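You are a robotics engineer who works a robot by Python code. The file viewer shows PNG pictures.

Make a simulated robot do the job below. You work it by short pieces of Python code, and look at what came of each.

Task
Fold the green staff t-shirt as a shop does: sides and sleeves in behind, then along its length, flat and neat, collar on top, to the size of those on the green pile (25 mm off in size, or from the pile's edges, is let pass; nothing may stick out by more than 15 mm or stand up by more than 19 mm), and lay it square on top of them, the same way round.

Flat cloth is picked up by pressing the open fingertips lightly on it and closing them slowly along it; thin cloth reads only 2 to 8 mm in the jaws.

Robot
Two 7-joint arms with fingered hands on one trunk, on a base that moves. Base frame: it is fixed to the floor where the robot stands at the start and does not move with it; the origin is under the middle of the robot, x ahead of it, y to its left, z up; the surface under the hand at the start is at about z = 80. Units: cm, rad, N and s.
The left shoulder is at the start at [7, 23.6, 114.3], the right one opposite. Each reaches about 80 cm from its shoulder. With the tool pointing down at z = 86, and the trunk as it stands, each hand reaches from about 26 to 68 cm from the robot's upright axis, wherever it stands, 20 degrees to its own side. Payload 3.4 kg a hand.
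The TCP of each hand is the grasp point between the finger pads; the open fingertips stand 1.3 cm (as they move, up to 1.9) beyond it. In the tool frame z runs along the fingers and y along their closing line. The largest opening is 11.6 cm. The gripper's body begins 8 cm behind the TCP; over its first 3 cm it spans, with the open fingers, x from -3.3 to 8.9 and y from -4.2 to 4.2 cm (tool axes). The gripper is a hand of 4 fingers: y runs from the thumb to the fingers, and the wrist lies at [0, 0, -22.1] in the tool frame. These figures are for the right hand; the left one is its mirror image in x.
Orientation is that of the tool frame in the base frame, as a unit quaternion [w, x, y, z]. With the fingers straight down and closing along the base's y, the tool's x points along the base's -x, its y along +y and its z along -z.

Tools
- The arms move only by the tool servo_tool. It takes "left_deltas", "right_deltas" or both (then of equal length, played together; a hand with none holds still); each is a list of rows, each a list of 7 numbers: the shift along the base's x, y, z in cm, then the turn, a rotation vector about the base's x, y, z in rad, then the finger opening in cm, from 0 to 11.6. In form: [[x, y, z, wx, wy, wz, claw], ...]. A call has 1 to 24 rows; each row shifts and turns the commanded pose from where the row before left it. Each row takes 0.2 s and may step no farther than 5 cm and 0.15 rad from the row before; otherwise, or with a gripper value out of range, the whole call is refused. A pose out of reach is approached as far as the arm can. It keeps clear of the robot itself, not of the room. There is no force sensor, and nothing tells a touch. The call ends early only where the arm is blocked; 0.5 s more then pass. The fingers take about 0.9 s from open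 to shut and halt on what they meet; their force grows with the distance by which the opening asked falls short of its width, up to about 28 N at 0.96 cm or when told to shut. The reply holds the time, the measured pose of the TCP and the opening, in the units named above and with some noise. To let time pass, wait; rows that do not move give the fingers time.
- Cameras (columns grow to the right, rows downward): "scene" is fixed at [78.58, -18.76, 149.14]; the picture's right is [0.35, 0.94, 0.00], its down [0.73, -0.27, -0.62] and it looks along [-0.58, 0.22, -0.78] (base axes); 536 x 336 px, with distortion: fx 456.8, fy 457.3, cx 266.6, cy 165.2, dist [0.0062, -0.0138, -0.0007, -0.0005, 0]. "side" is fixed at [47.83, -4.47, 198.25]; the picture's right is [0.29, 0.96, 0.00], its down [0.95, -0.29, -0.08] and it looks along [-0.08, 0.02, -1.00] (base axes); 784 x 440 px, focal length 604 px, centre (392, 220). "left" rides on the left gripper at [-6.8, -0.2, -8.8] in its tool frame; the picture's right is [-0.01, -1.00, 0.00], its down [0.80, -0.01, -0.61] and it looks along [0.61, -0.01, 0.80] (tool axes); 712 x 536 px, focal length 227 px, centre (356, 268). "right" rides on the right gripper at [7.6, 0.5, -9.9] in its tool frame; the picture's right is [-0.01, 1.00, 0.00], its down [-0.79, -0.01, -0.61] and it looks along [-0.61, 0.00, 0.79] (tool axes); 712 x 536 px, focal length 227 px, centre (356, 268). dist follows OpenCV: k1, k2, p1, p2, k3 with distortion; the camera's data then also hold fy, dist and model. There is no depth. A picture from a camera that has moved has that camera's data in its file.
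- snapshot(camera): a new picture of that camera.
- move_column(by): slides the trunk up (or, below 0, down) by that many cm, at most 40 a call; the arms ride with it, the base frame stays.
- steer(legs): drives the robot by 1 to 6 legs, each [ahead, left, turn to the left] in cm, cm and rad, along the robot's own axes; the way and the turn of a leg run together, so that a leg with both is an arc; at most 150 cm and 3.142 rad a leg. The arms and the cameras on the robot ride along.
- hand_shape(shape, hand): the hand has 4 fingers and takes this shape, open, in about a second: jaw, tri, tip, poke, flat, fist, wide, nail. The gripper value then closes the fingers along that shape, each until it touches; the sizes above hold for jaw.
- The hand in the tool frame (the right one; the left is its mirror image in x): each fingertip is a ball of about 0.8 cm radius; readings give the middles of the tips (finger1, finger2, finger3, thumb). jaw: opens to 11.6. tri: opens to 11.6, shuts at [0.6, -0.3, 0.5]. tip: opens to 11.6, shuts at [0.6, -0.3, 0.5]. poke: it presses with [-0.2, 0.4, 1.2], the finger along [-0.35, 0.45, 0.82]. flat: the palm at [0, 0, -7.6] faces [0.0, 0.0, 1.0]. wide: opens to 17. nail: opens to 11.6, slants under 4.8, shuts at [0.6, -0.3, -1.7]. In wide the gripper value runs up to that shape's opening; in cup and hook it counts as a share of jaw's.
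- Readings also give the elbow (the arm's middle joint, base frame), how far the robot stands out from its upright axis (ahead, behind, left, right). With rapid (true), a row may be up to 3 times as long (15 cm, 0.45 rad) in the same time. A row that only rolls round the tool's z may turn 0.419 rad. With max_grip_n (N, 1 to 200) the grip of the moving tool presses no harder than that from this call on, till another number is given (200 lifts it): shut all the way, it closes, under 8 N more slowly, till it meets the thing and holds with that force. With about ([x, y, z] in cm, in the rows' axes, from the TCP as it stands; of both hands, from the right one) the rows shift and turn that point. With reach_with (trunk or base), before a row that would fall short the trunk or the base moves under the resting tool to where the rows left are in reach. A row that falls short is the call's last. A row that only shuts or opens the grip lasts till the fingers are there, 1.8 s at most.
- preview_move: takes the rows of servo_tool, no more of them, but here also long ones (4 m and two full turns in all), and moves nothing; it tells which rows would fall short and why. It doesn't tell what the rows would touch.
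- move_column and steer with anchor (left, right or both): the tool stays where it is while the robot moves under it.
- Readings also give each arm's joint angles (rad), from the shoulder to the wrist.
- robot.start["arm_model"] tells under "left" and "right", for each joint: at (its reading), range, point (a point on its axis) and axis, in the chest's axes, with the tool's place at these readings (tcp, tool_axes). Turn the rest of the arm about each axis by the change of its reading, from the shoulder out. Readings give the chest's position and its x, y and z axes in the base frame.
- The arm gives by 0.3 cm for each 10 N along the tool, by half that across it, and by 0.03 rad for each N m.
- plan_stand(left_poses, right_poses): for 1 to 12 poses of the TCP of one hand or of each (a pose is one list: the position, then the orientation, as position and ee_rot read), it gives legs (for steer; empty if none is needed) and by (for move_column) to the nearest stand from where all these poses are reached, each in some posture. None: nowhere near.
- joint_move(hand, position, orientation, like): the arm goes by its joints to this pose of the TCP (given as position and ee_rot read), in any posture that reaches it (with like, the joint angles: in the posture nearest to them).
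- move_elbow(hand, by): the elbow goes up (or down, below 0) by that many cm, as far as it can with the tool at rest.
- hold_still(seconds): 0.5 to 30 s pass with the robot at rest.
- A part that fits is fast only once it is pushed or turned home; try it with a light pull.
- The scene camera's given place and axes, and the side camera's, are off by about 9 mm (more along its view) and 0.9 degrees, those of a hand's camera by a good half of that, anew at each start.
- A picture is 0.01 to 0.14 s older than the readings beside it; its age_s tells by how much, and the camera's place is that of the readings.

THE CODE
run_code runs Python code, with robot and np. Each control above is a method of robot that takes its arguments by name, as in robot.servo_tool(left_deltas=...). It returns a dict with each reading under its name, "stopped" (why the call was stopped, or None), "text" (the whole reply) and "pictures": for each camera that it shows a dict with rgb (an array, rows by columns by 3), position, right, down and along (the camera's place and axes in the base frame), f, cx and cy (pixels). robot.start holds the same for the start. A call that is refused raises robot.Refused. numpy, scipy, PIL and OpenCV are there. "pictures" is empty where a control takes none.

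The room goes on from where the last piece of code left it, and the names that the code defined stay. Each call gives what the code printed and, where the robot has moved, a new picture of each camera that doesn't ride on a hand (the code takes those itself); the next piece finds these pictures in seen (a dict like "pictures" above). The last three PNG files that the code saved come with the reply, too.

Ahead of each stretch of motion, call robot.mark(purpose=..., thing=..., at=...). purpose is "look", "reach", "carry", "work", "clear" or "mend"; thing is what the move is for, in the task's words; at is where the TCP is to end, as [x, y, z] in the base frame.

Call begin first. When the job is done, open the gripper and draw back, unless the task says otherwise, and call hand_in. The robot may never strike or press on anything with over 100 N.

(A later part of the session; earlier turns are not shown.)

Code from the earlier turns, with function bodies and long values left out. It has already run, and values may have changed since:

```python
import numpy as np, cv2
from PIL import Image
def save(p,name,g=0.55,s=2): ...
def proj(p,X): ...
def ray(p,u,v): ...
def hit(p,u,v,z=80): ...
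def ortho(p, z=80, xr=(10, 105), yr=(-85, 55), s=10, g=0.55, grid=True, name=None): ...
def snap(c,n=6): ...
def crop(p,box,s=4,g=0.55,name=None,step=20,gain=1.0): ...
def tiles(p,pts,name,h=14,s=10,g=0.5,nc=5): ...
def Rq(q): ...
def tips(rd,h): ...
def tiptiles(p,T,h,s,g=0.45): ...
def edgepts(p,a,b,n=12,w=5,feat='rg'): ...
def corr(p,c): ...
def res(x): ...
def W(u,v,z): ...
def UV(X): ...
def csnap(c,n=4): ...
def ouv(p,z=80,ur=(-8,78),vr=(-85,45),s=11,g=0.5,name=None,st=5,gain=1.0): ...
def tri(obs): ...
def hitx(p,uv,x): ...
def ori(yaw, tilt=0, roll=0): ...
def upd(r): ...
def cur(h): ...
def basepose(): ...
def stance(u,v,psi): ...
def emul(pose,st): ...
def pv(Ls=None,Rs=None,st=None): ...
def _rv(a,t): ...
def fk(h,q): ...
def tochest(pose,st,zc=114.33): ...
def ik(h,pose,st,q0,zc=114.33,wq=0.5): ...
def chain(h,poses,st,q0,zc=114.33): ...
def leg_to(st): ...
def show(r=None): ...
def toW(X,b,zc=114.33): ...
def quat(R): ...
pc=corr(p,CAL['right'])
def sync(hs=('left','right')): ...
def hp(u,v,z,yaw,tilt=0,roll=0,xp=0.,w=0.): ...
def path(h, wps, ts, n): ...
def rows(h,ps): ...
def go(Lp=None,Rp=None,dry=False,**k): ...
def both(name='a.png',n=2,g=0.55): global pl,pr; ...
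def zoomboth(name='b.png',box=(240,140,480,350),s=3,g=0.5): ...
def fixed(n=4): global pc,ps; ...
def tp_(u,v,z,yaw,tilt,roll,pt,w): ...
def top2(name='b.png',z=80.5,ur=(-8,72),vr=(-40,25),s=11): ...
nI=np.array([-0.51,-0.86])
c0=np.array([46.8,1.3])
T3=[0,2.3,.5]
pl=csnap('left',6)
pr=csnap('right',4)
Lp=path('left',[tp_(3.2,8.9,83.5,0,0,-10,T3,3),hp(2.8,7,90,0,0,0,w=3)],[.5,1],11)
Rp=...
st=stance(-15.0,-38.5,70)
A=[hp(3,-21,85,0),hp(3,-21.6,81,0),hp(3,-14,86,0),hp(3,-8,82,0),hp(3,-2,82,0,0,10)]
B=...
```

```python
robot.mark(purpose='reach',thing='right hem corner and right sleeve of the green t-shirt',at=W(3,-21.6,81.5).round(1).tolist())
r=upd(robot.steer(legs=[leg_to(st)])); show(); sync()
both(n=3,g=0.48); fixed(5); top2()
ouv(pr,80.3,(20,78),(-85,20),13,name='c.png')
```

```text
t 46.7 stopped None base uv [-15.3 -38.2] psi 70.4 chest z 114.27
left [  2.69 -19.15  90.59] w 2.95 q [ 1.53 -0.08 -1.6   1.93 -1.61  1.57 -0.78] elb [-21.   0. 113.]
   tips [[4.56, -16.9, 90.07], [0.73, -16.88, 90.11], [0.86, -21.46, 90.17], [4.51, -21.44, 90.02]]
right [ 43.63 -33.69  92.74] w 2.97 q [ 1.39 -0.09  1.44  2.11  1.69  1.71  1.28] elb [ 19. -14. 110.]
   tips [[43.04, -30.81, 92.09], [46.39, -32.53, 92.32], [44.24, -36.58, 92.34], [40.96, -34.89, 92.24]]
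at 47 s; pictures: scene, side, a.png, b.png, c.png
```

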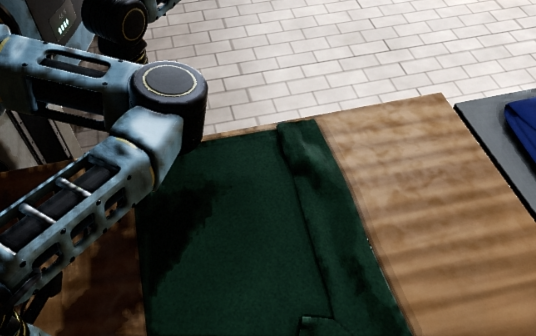

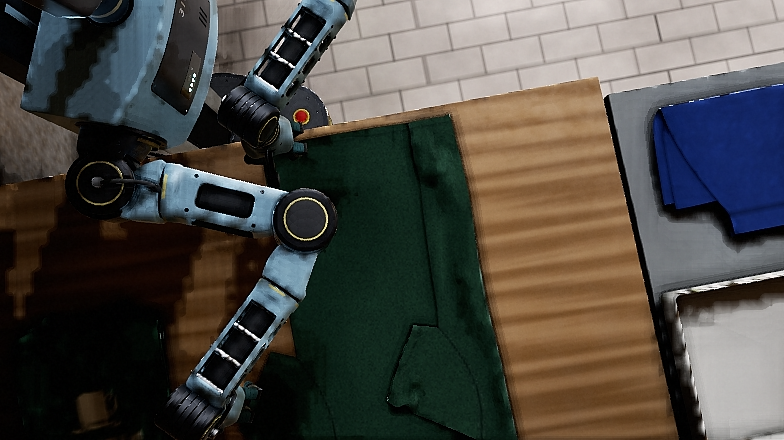

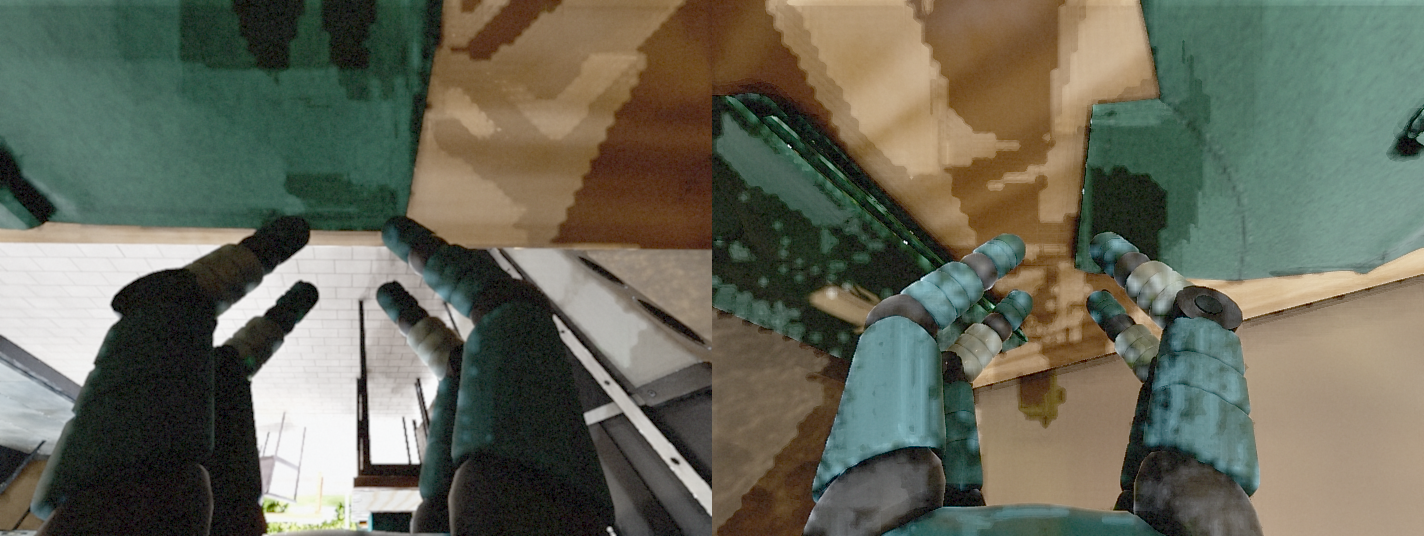

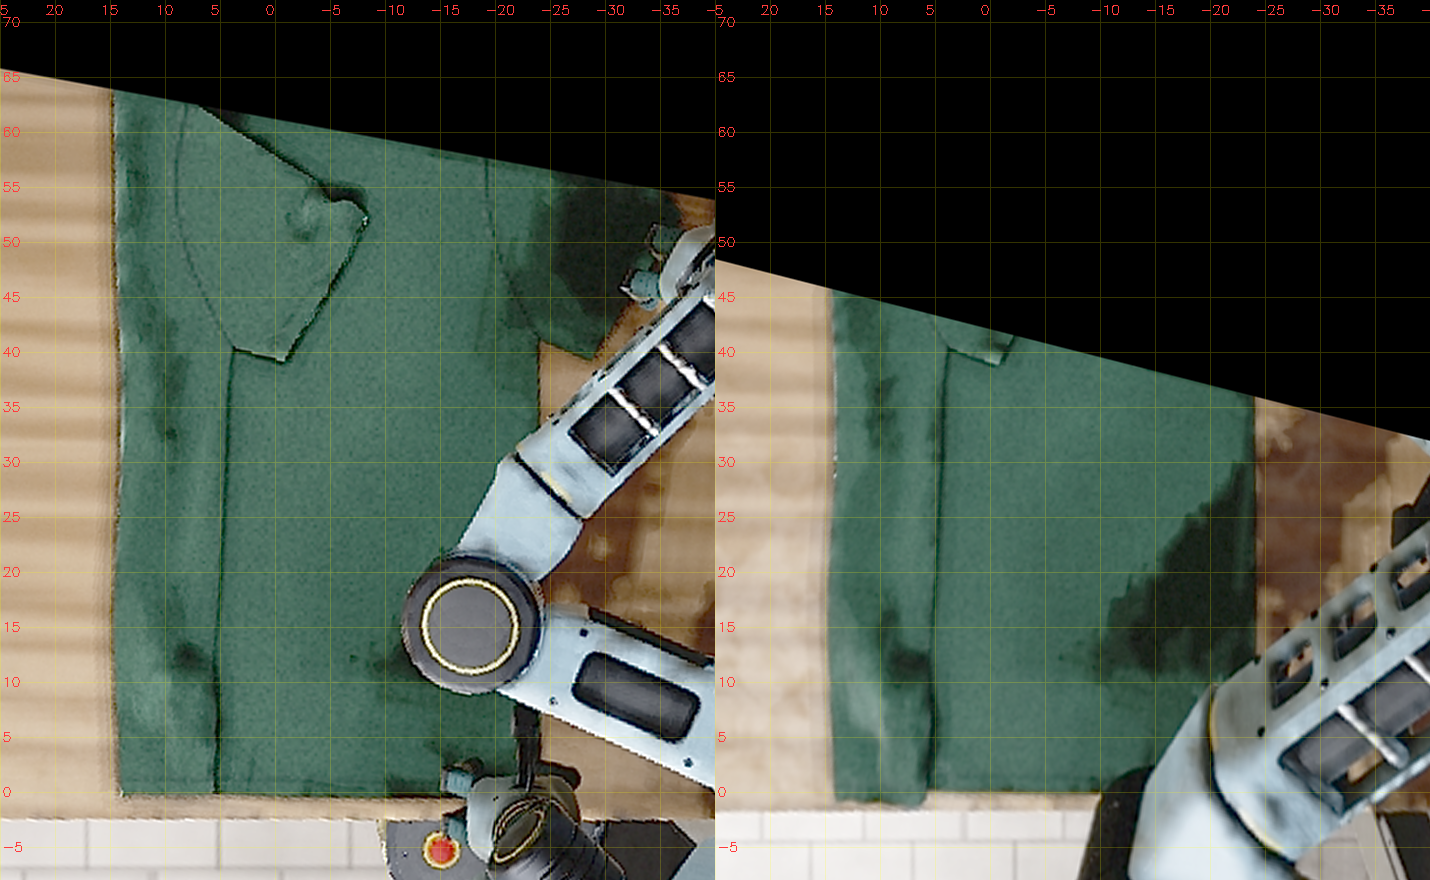

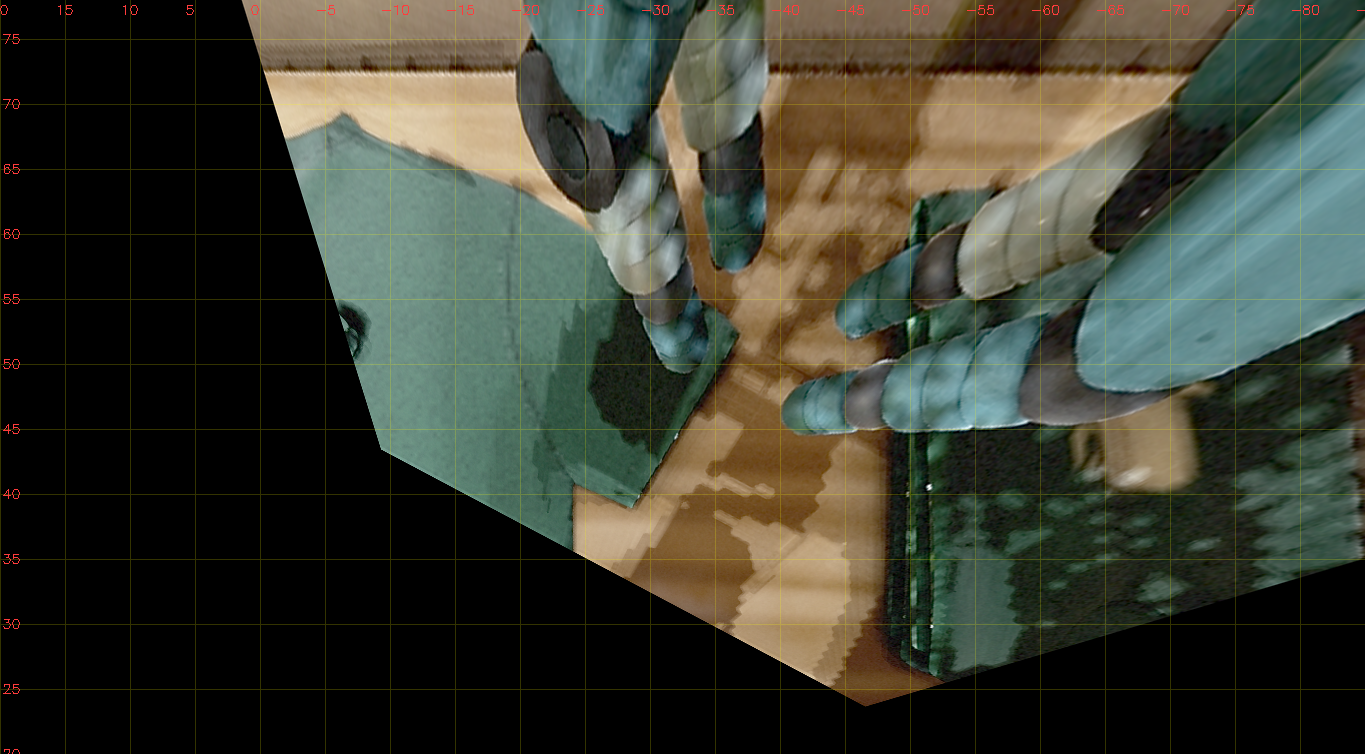

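```python
pl=csnap('left',6)
Image.fromarray(np.hstack([crop(pc,(260,105,350,205),7,0.42,step=10),crop(ps,(390,100,480,200),7,0.42,step=10)])).save('a.png')
crop(pl,(0,120,140,260),6,0.42,'b.png',step=10)
Image.fromarray(np.hstack([ouv(pl,80.2,(-5,15),(-32,-12),30,g=0.45,st=2),ouv(pr,80.2,(37,57),(-42,-22),30,g=0.5,st=2)])).save('c.png')
```

```text
at 47 s; pictures: a.png, b.png, c.png
```

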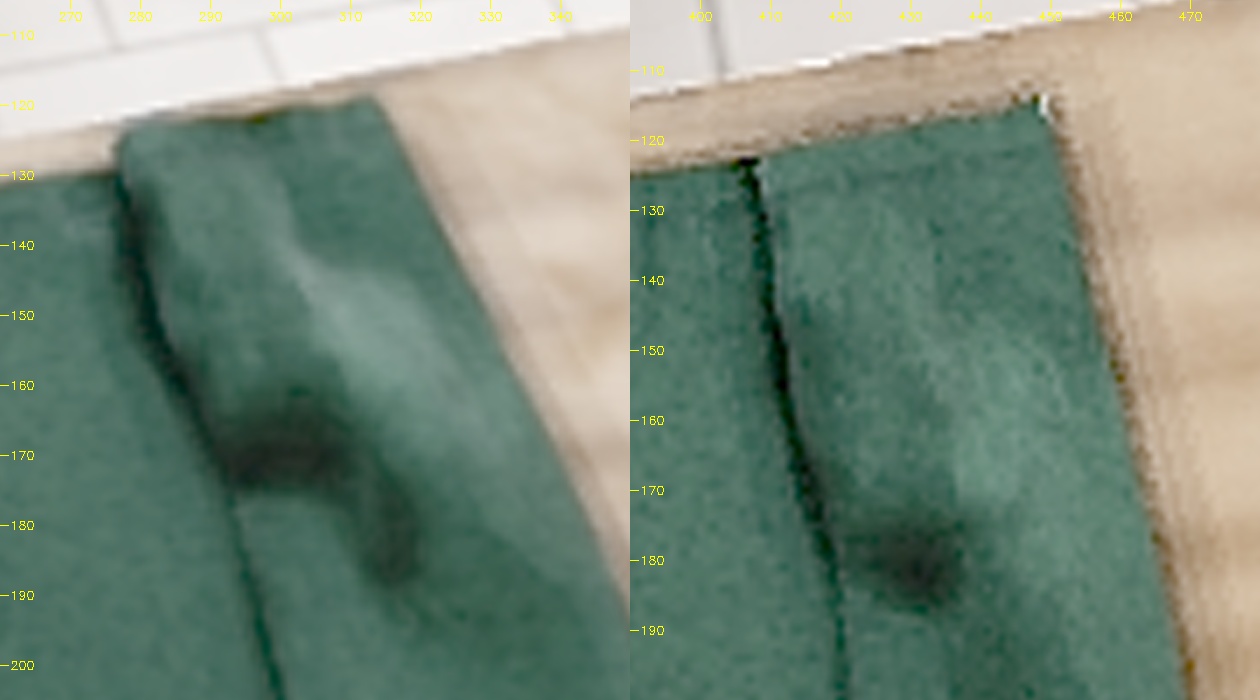

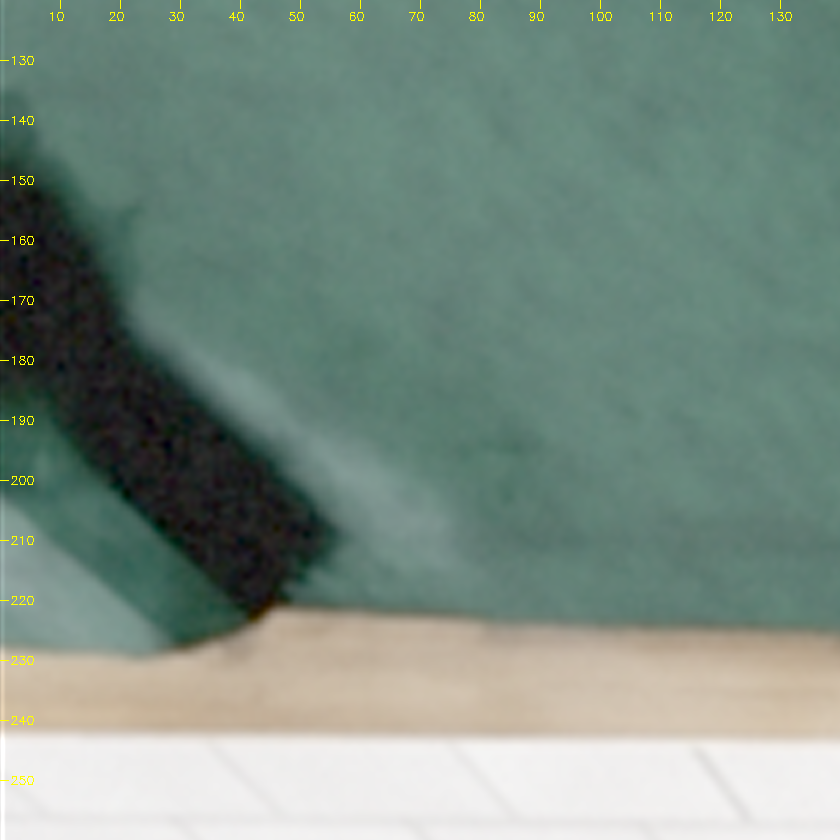

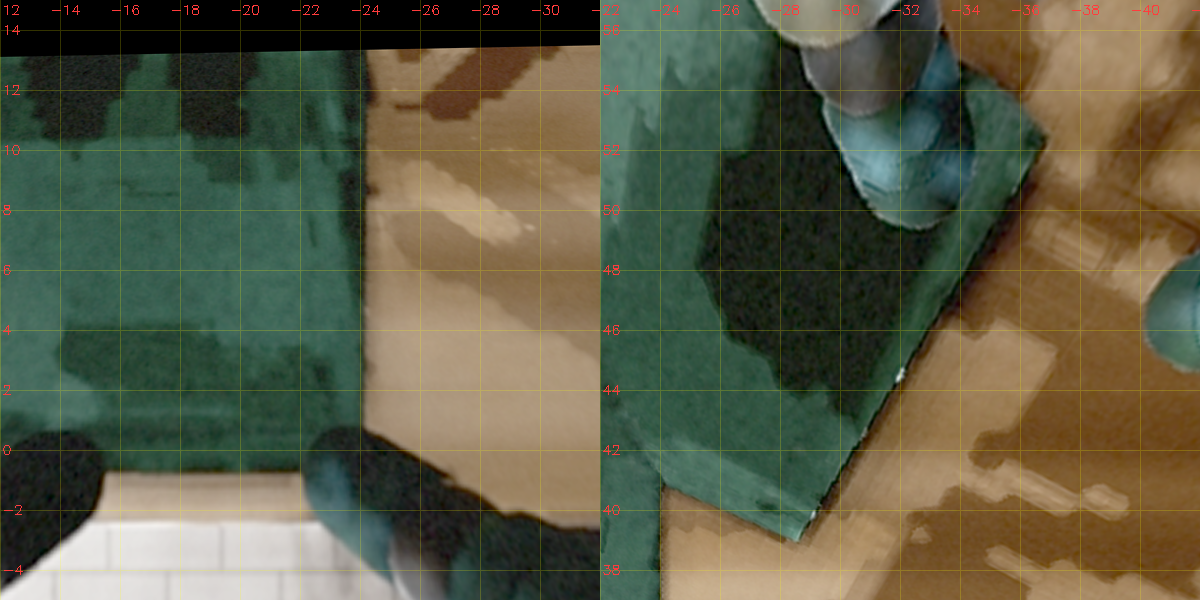

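```python
nR=np.array([0.525,0.851]); A0=np.array([2.5,-21.67]); B0=np.array([50.5,-32.67])
Lp=path('left',[hp(*A0,83,0,w=2.6),hp(*A0,80.85,0,w=2.6)],[.6,1],9)
Rp=path('right',[hp(*B0,83,-31.7,w=2.6),hp(*B0,80.85,-31.7,w=2.6)],[.6,1],9)
r=go(Lp,Rp); both(n=2,g=0.48)
```

```text
t 49.0 stopped None base uv [-15.3 -38.2] psi 70.4 chest z 114.29
left [  2.43 -21.59  81.55] w 2.68 q [ 1.41 -0.14 -1.82  1.89 -1.8   1.41 -0.72] elb [-20.  -1. 109.]
   tips [[4.31, -19.51, 81.13], [0.48, -19.44, 81.15], [0.48, -23.63, 81.11], [4.37, -23.7, 81.12]]
right [ 50.4  -32.59  81.56] w 2.68 q [1.28 0.11 1.7  1.69 1.87 1.52 1.51] elb [ 24. -18. 106.]
   tips [[49.78, -29.86, 81.09], [53.2, -31.59, 81.05], [50.96, -35.42, 81.02], [47.78, -33.4, 81.24]]
  err left [-0.06  0.09  0.2 ] [-0.002 -0.004 -0.002]
  err right [-0.09  0.09  0.21] [-0.001 -0.002  0.004]
at 49 s; pictures: scene, side, a.png
```

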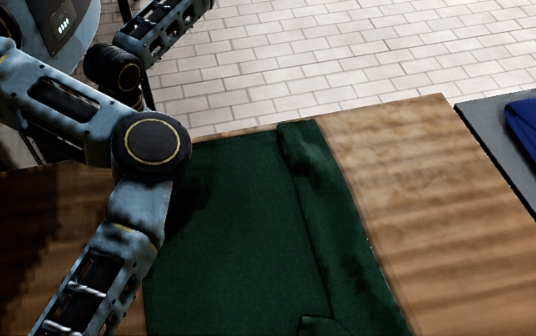

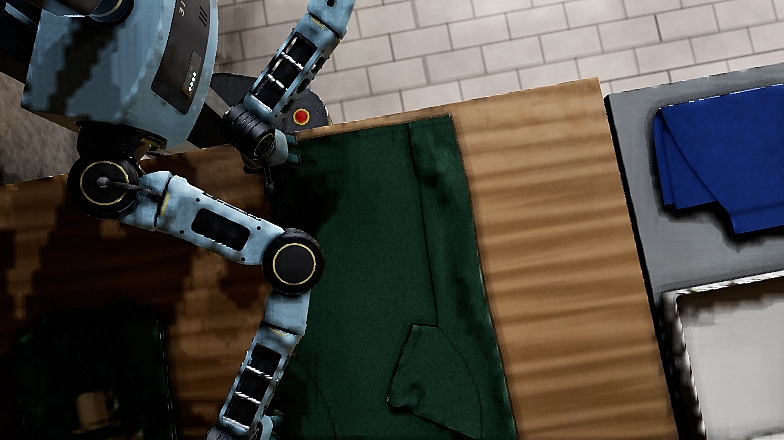

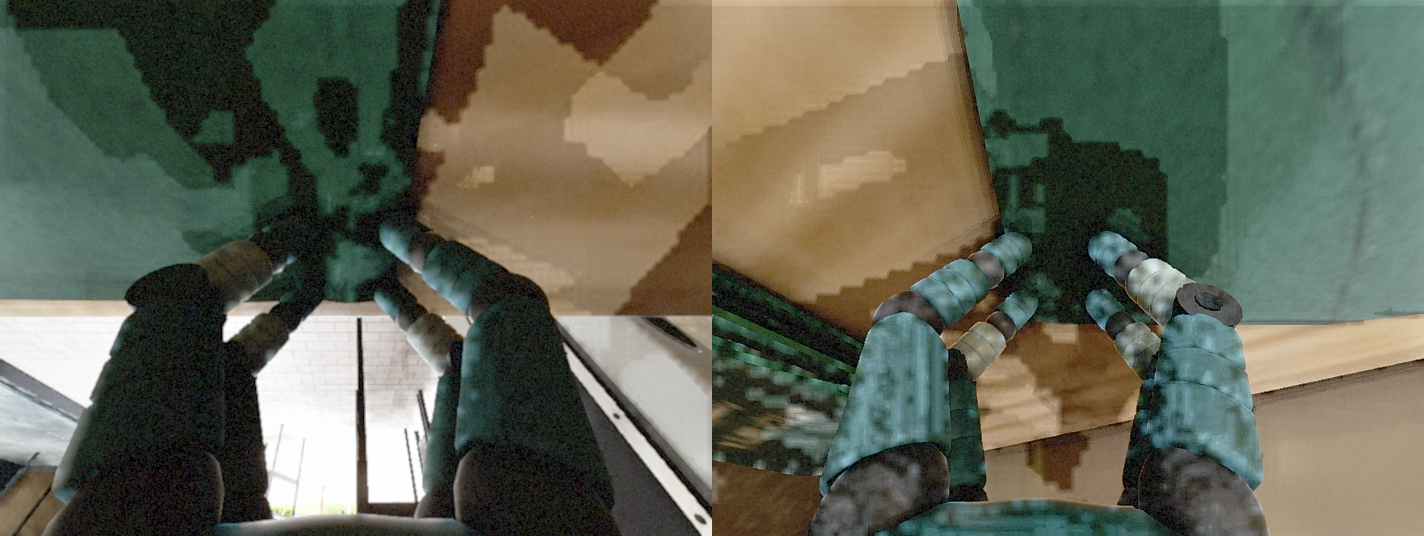

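```python
A1=A0+[0,2.2]; B1=B0+2.2*nR
Lp=path('left',[hp(*A1,80.85,0,w=0)],[1],8); Rp=path('right',[hp(*B1,80.85,-31.7,w=0)],[1],8)
Lp+=[Lp[-1]]*2;Rp+=[Rp[-1]]*2
robot.mark(purpose='work',thing='pinch the right side of the green t-shirt',at=Lp[-1][0].round(1).tolist())
r=go(Lp,Rp); both(n=3,g=0.48); zoomboth(g=0.42); fixed(3); top2('c.png')
```

```text
t 51.5 stopped None base uv [-15.3 -38.2] psi 70.4 chest z 114.27
left [  2.47 -19.42  81.37] w 1.36 q [ 1.42 -0.09 -1.82  1.88 -1.79  1.39 -0.78] elb [-21.  -0. 109.]
   tips [[4.37, -18.76, 81.24], [0.57, -18.64, 81.25], [0.6, -20.26, 81.31], [4.4, -20.44, 81.17]]
right [ 51.59 -30.69  81.41] w 1.41 q [1.29 0.12 1.68 1.61 1.86 1.5  1.58] elb [ 24. -18. 107.]
   tips [[50.23, -29.2, 81.38], [53.61, -31.02, 81.45], [52.78, -32.38, 81.19], [49.51, -30.62, 81.15]]
  err left [-0.03  0.05  0.02] [-0.004 -0.002 -0.002]
  err right [-0.06  0.12  0.06] [-0.002  0.001  0.004]
at 51 s; pictures: scene, side, a.png, b.png, c.png
```

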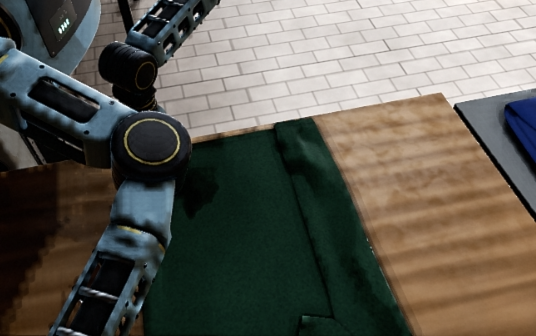

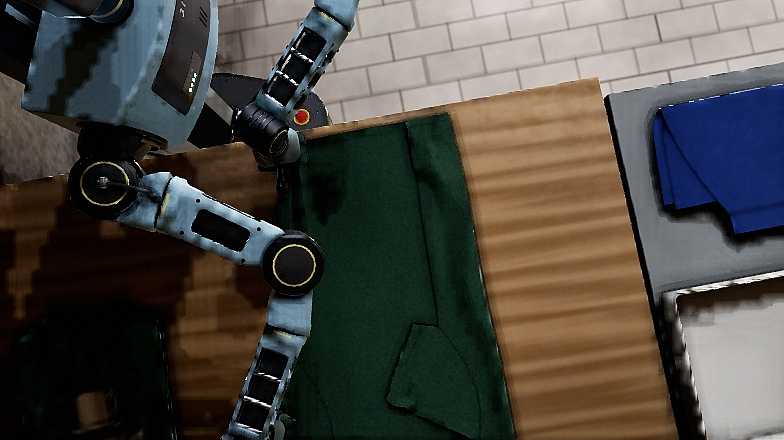

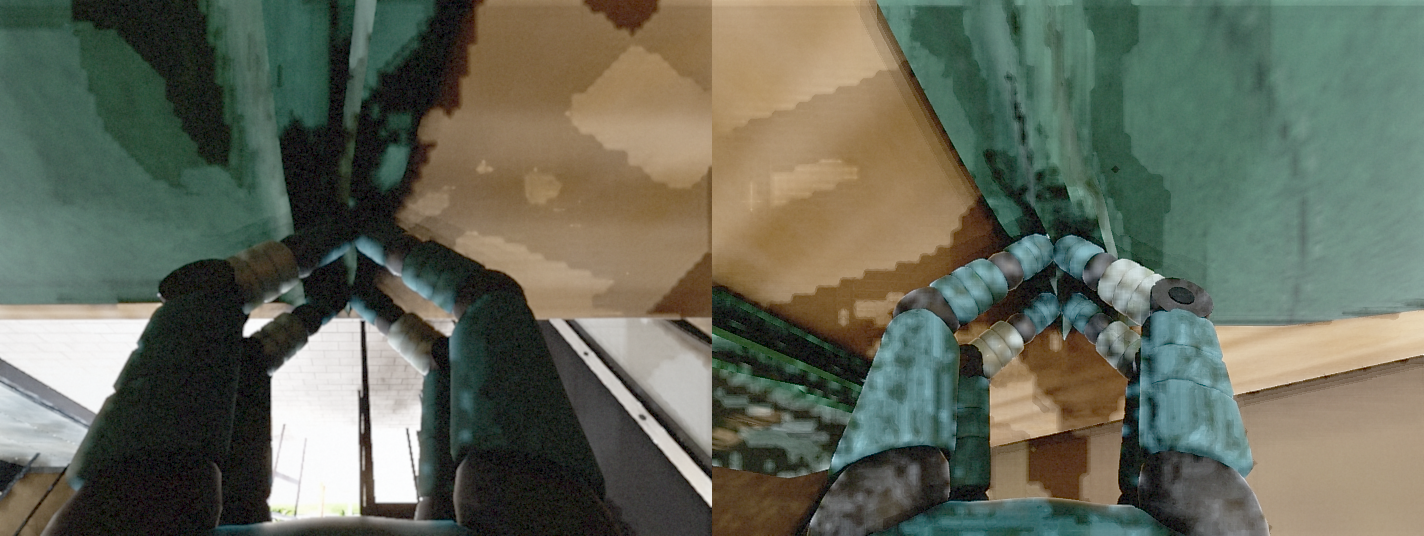

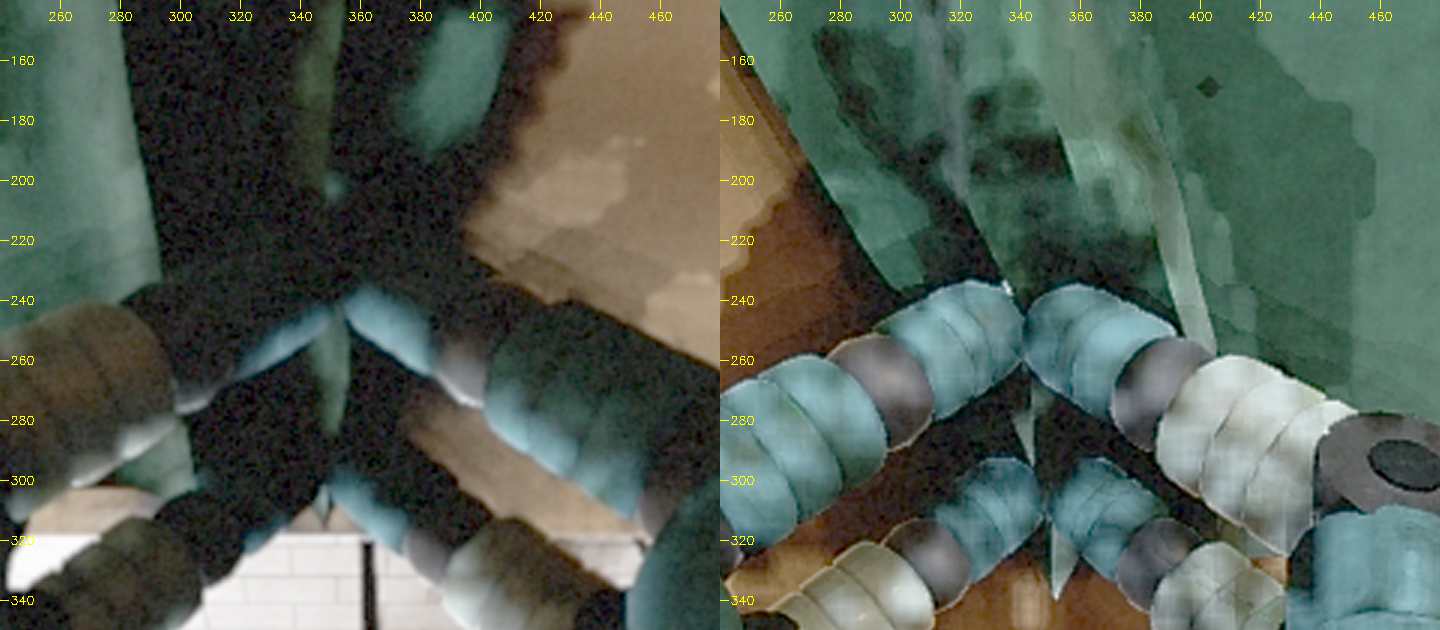

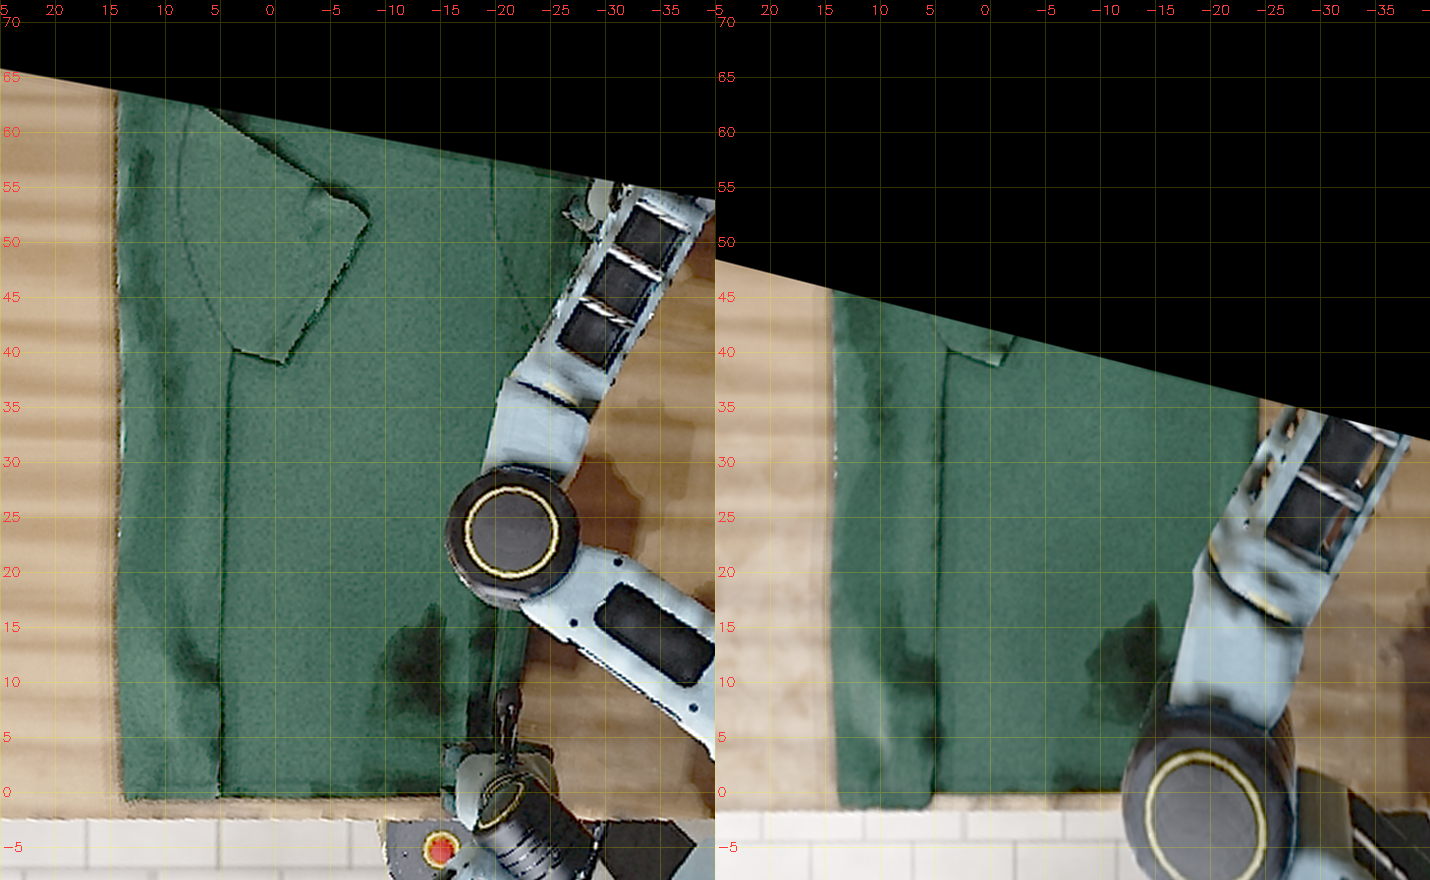

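```python
Lp=path('left',[hp(2.5,-17.4,83.3,0),hp(2.5,-13.4,85.8,0),hp(2.5,-10.2,84.2,0,0,-5),hp(2.5,-7.1,82.1,0,0,-10)],[.23,.5,.76,1],24)
Rp=path('right',[hp(51.7,-24.8,88.8,-22,14),hp(51.6,-13.2,96.0,-2,28),hp(51.6,-4.3,89.6,14,28,-6),hp(51.6,3.8,83.0,28,26,-10)],[.23,.5,.76,1],24)
go(Lp,Rp,dry=True)
robot.mark(purpose='work',thing='fold the right side and sleeve of the green t-shirt in',at=Rp[-1][0].round(1).tolist())
r=go(Lp,Rp); both(n=3,g=0.48); fixed(3); top2('c.png')
```

```text
left max step 0.82 0.015
right max step 2.37 0.066
every row is in reach
t 56.7 stopped None base uv [-15.3 -38.2] psi 70.4 chest z 114.22
left [ 2.46 -7.01 82.56] w 1.33 q [ 1.4   0.17 -1.7   1.66 -1.58  1.38 -1.3 ] elb [-27.   3. 109.]
   tips [[4.36, -6.37, 82.32], [0.56, -6.26, 82.32], [0.52, -7.77, 82.51], [4.4, -8.04, 82.53]]
right [51.3   3.89 83.4 ] w 1.4 q [ 1.22 -0.21  1.31  0.97  1.75  1.08  1.68] elb [ 16. -14. 106.]
   tips [[49.56, 3.58, 82.44], [52.61, 5.4, 83.95], [53.19, 4.05, 84.18], [50.28, 2.21, 82.57]]
  err left [-0.04  0.01 -0.03] [0.002 0.    0.002]
  err right [-0.05  0.12 -0.04] [-0.001  0.002 -0.001]
at 57 s; pictures: scene, side, a.png, c.png
```

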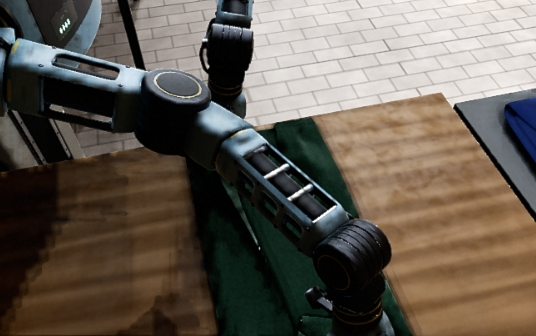

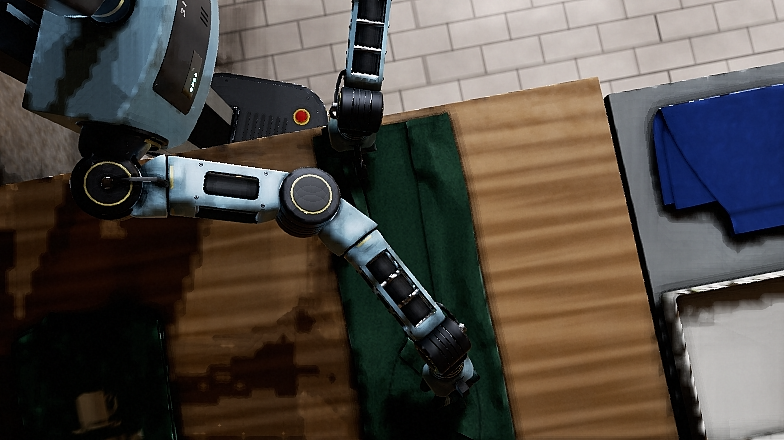

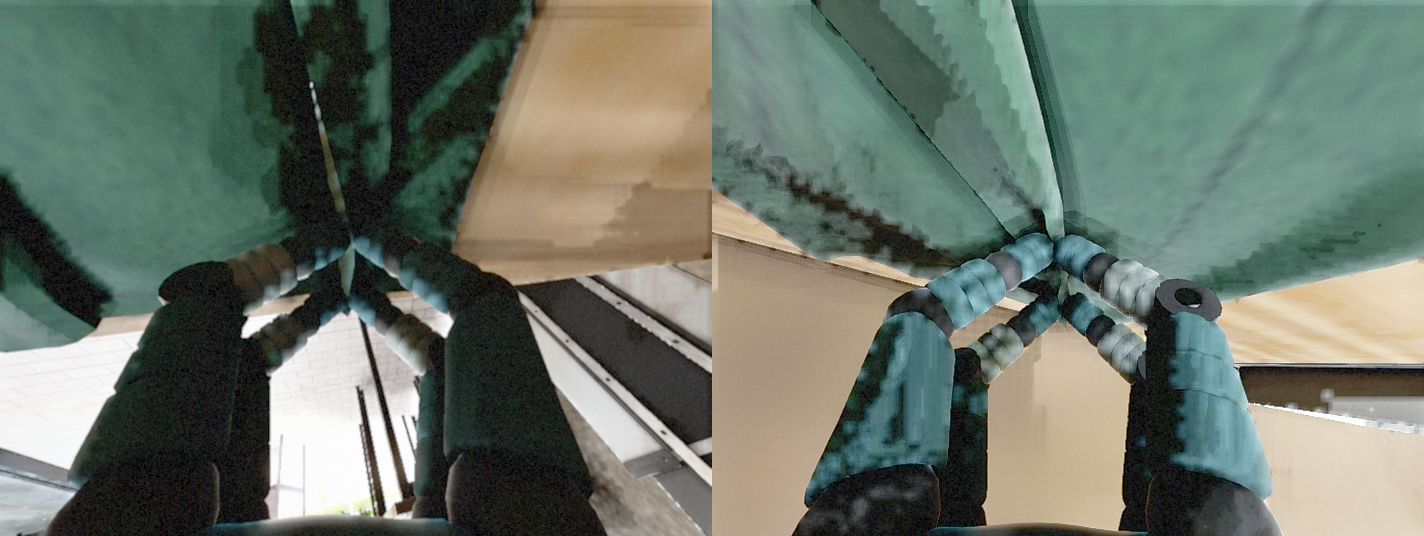

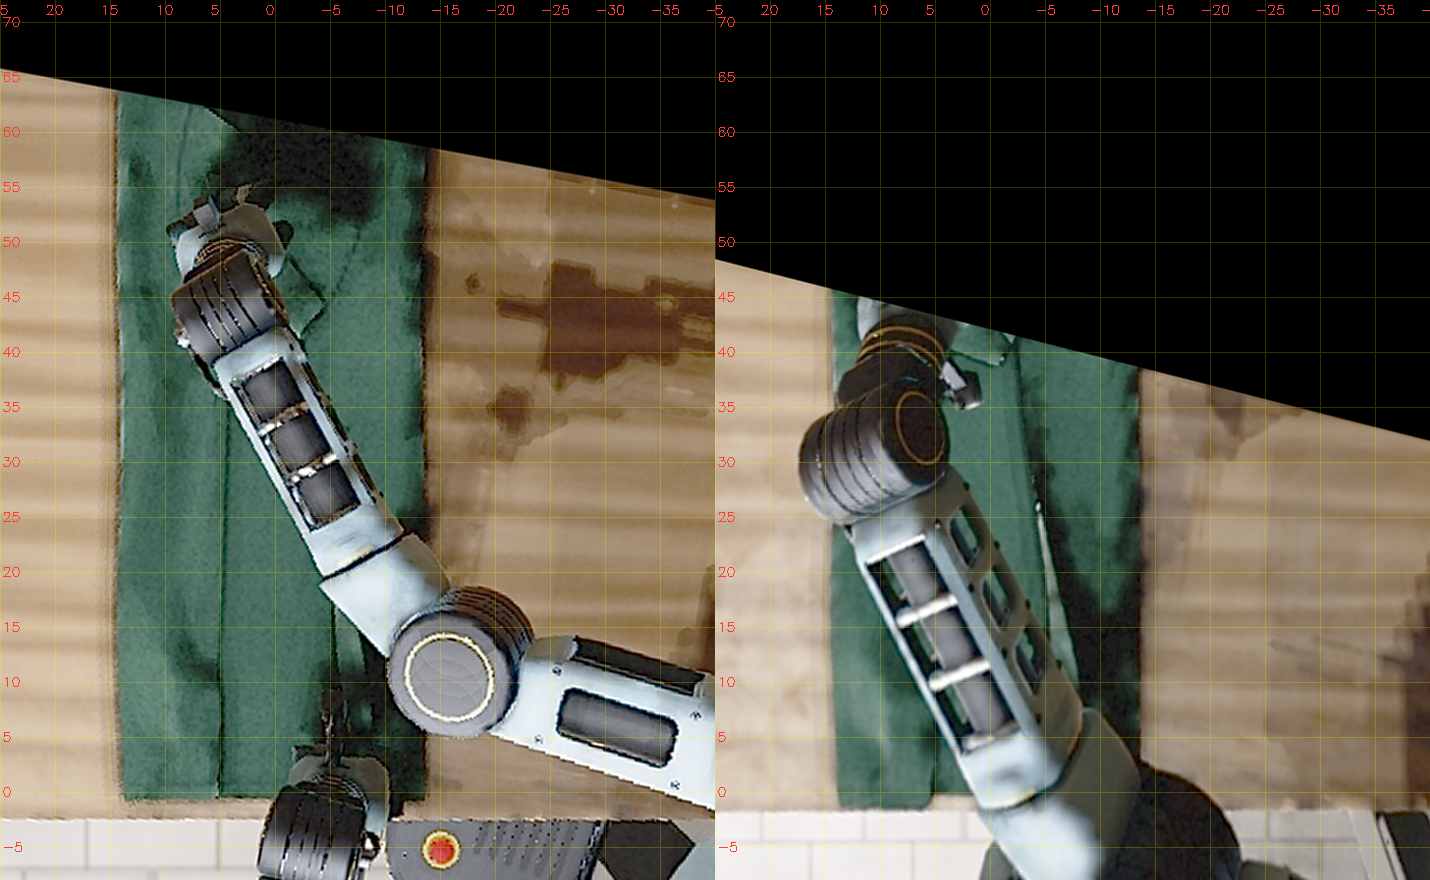

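```python
Lp=path('left',[hp(2.5,-6.0,82.2,0,0,-3,w=3),hp(2.7,-5.6,84.0,0,0,5,w=3.4)],[.55,1],8)
Rp=path('right',[hp(51.1,4.7,83.1,28,24,-3,w=3),hp(49.0,3.8,85.0,30,16,5,w=3.4)],[.55,1],8)
robot.mark(purpose='clear',thing='right flap of the green t-shirt',at=Rp[-1][0].round(1).tolist())
r=go(Lp,Rp); both(n=3,g=0.45); fixed(3); top2('c.png')
Image.fromarray(np.hstack([ouv(pl,80.8,(-5,15),(-16,10),27,g=0.42,st=2),ouv(pr,81.2,(37,57),(-12,12),27,g=0.5,st=2)])).save('b.png')
```

```text
t 59.1 stopped None base uv [-15.3 -38.2] psi 70.4 chest z 114.21
left [ 2.67 -5.6  84.54] w 3.31 q [ 1.52  0.11 -1.75  1.77 -1.74  1.44 -1.11] elb [-26.   2. 112.]
   tips [[4.59, -3.08, 84.22], [0.76, -3.08, 84.42], [0.81, -8.04, 83.87], [4.59, -8.01, 83.84]]
right [48.89  3.83 85.44] w 3.34 q [ 1.35 -0.19  1.46  1.09  1.94  1.27  1.35] elb [ 17. -14. 109.]
   tips [[46.17, 5.17, 84.69], [49.25, 7.01, 85.76], [51.88, 2.66, 85.31], [48.56, 0.87, 84.23]]
  err left [-0.02  0.05  0.04] [ 0.001  0.001 -0.   ]
  err right [ 0.    0.14 -0.04] [ 0.002 -0.003 -0.005]
at 59 s; pictures: scene, side, a.png, c.png, b.png
```

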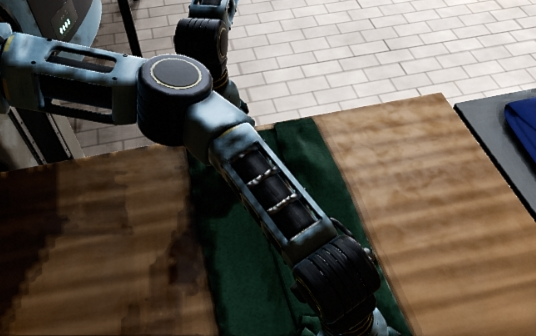

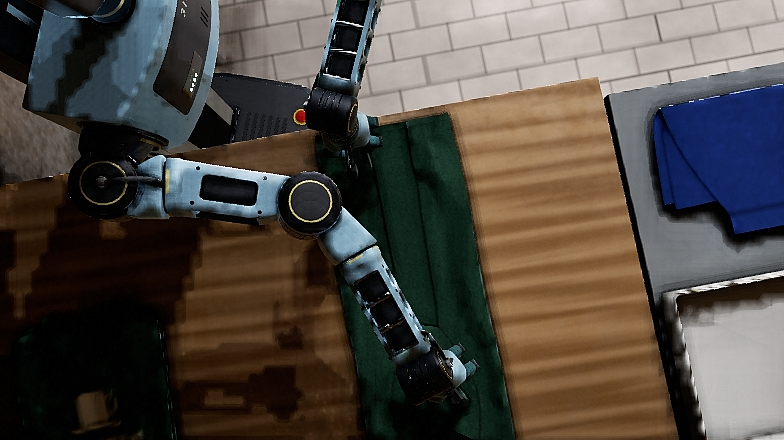

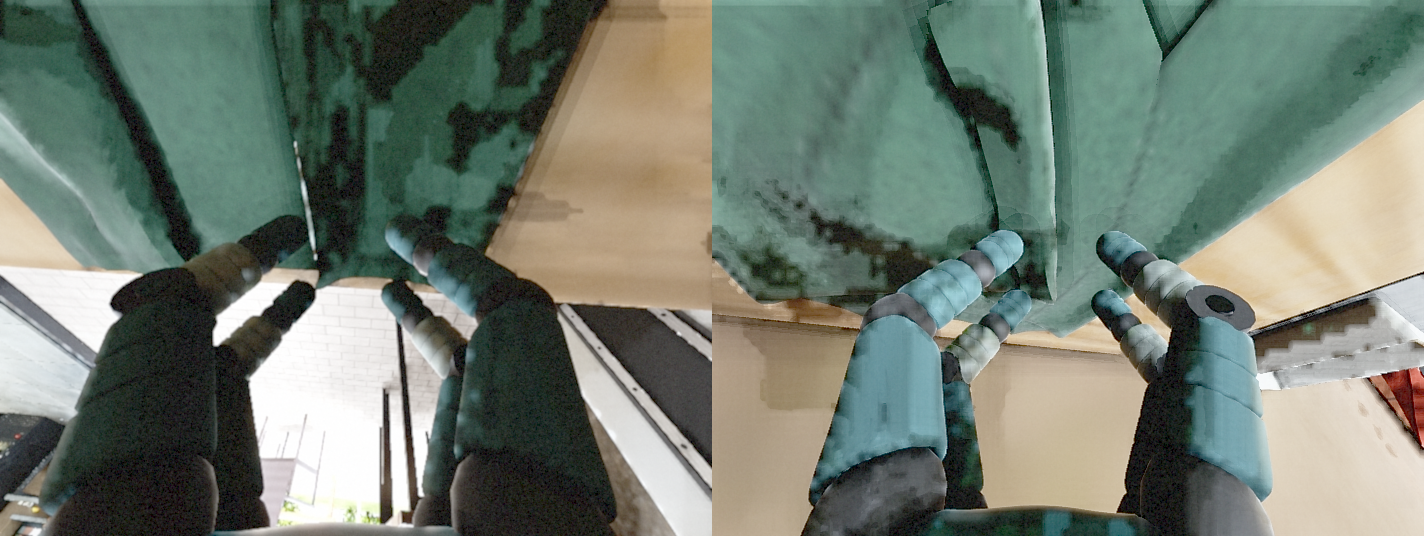

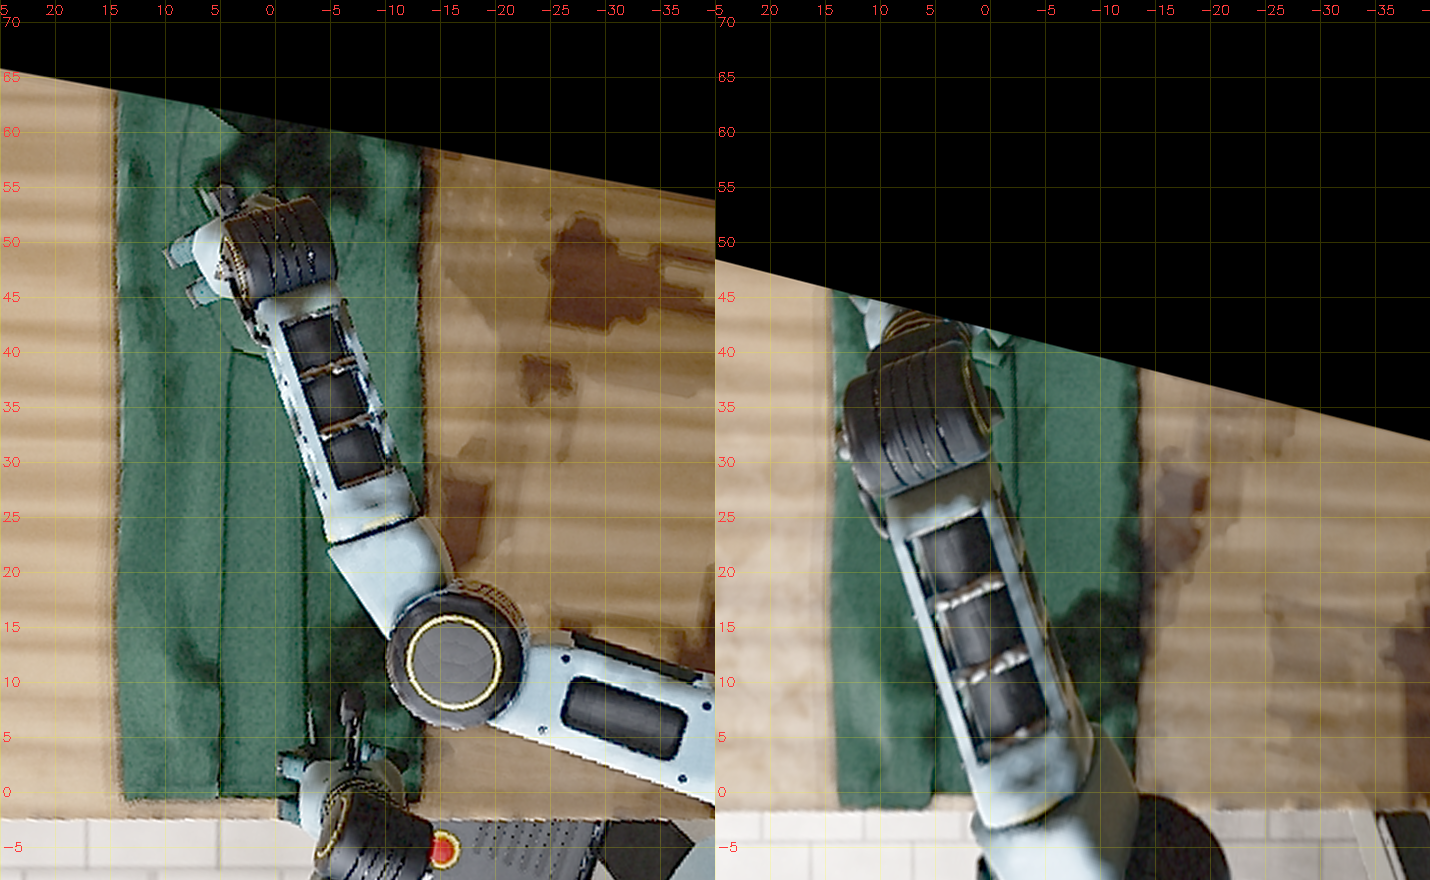

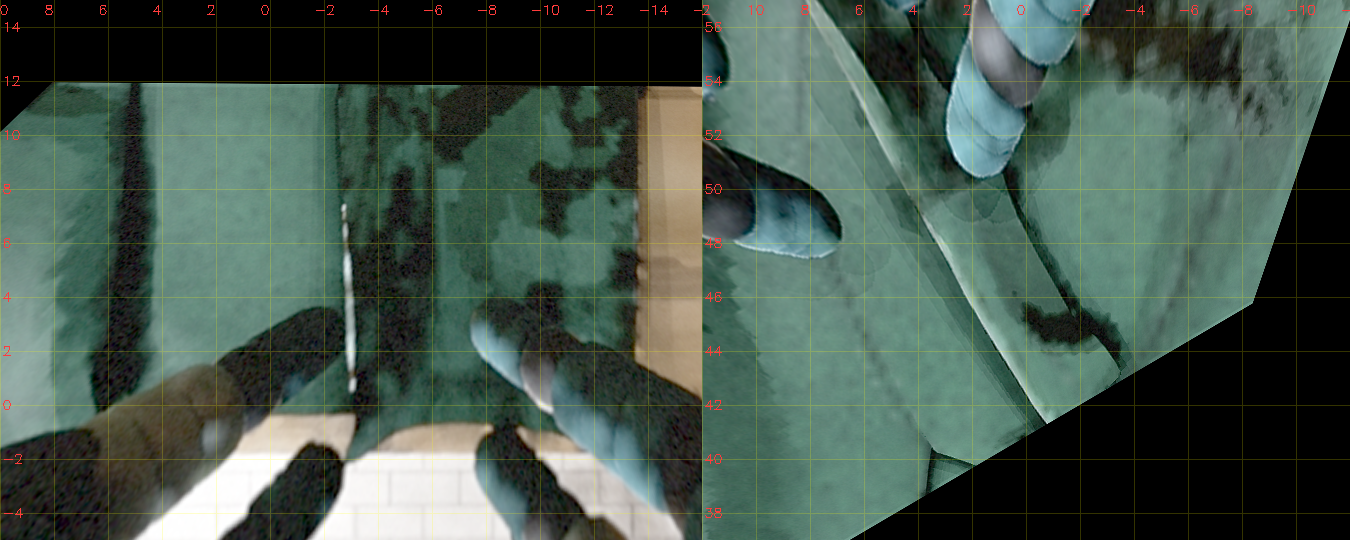

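```python
nI=np.array([-0.5,0.866]); c0=np.array([47.0,-1.0]); T3=[0,-2.5,.5]
Rp=path('right',[tp_(*(c0+[0.2,0.2]),83.3,30,4,8,T3,3.4),tp_(*c0,81.9,30,2,10,T3,3.4),tp_(*(c0+3.2*nI),81.8,30,2,10,T3,3.4),tp_(*(c0+6.8*nI),81.85,30,2,10,T3,3.4),tp_(*(c0+7.6*nI),83.3,30,2,8,T3,3.4),hp(38,5,91,35,2,0,w=3.4)],[.14,.27,.5,.72,.82,1],21)
Lp=path('left',[hp(0,-5,91,40,0,0,w=3.4)],[1],21)
go(Lp,Rp,dry=True)
robot.mark(purpose='work',thing='smooth the right cuff of the green t-shirt',at=Rp[15][0].round(1).tolist())
r=go(Lp,Rp); both(n=3,g=0.45); fixed(3); top2('c.png')
ouv(pr,80.8,(30,75),(-20,20),22,g=0.5,name='b.png')
```

```text
left max step 0.36 0.033
right max step 3.23 0.073
every row is in reach
t 64.0 stopped None base uv [-15.3 -38.2] psi 70.4 chest z 114.21
left [ 4.000e-02 -4.750e+00  9.146e+01] w 3.31 q [ 1.58  0.26 -1.59  1.86 -1.57  1.55 -0.49] elb [-29.   3. 114.]
   tips [[-0.08, -1.62, 90.91], [-3.03, -4.06, 91.12], [0.21, -7.86, 91.02], [3.09, -5.41, 90.98]]
right [37.94  5.19 91.53] w 3.38 q [ 1.46 -0.37  1.4   1.12  1.73  1.61  1.45] elb [ 12. -12. 112.]
   tips [[35.02, 6.19, 91.01], [38.04, 8.38, 91.17], [40.96, 4.2, 91.12], [37.69, 2.03, 90.99]]
  err left [ 0.07  0.24 -0.04] [-0.002 -0.001 -0.002]
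  err right [-0.03  0.21  0.03] [ 0.005  0.003 -0.001]
at 64 s; pictures: scene, side, a.png, c.png, b.png
```

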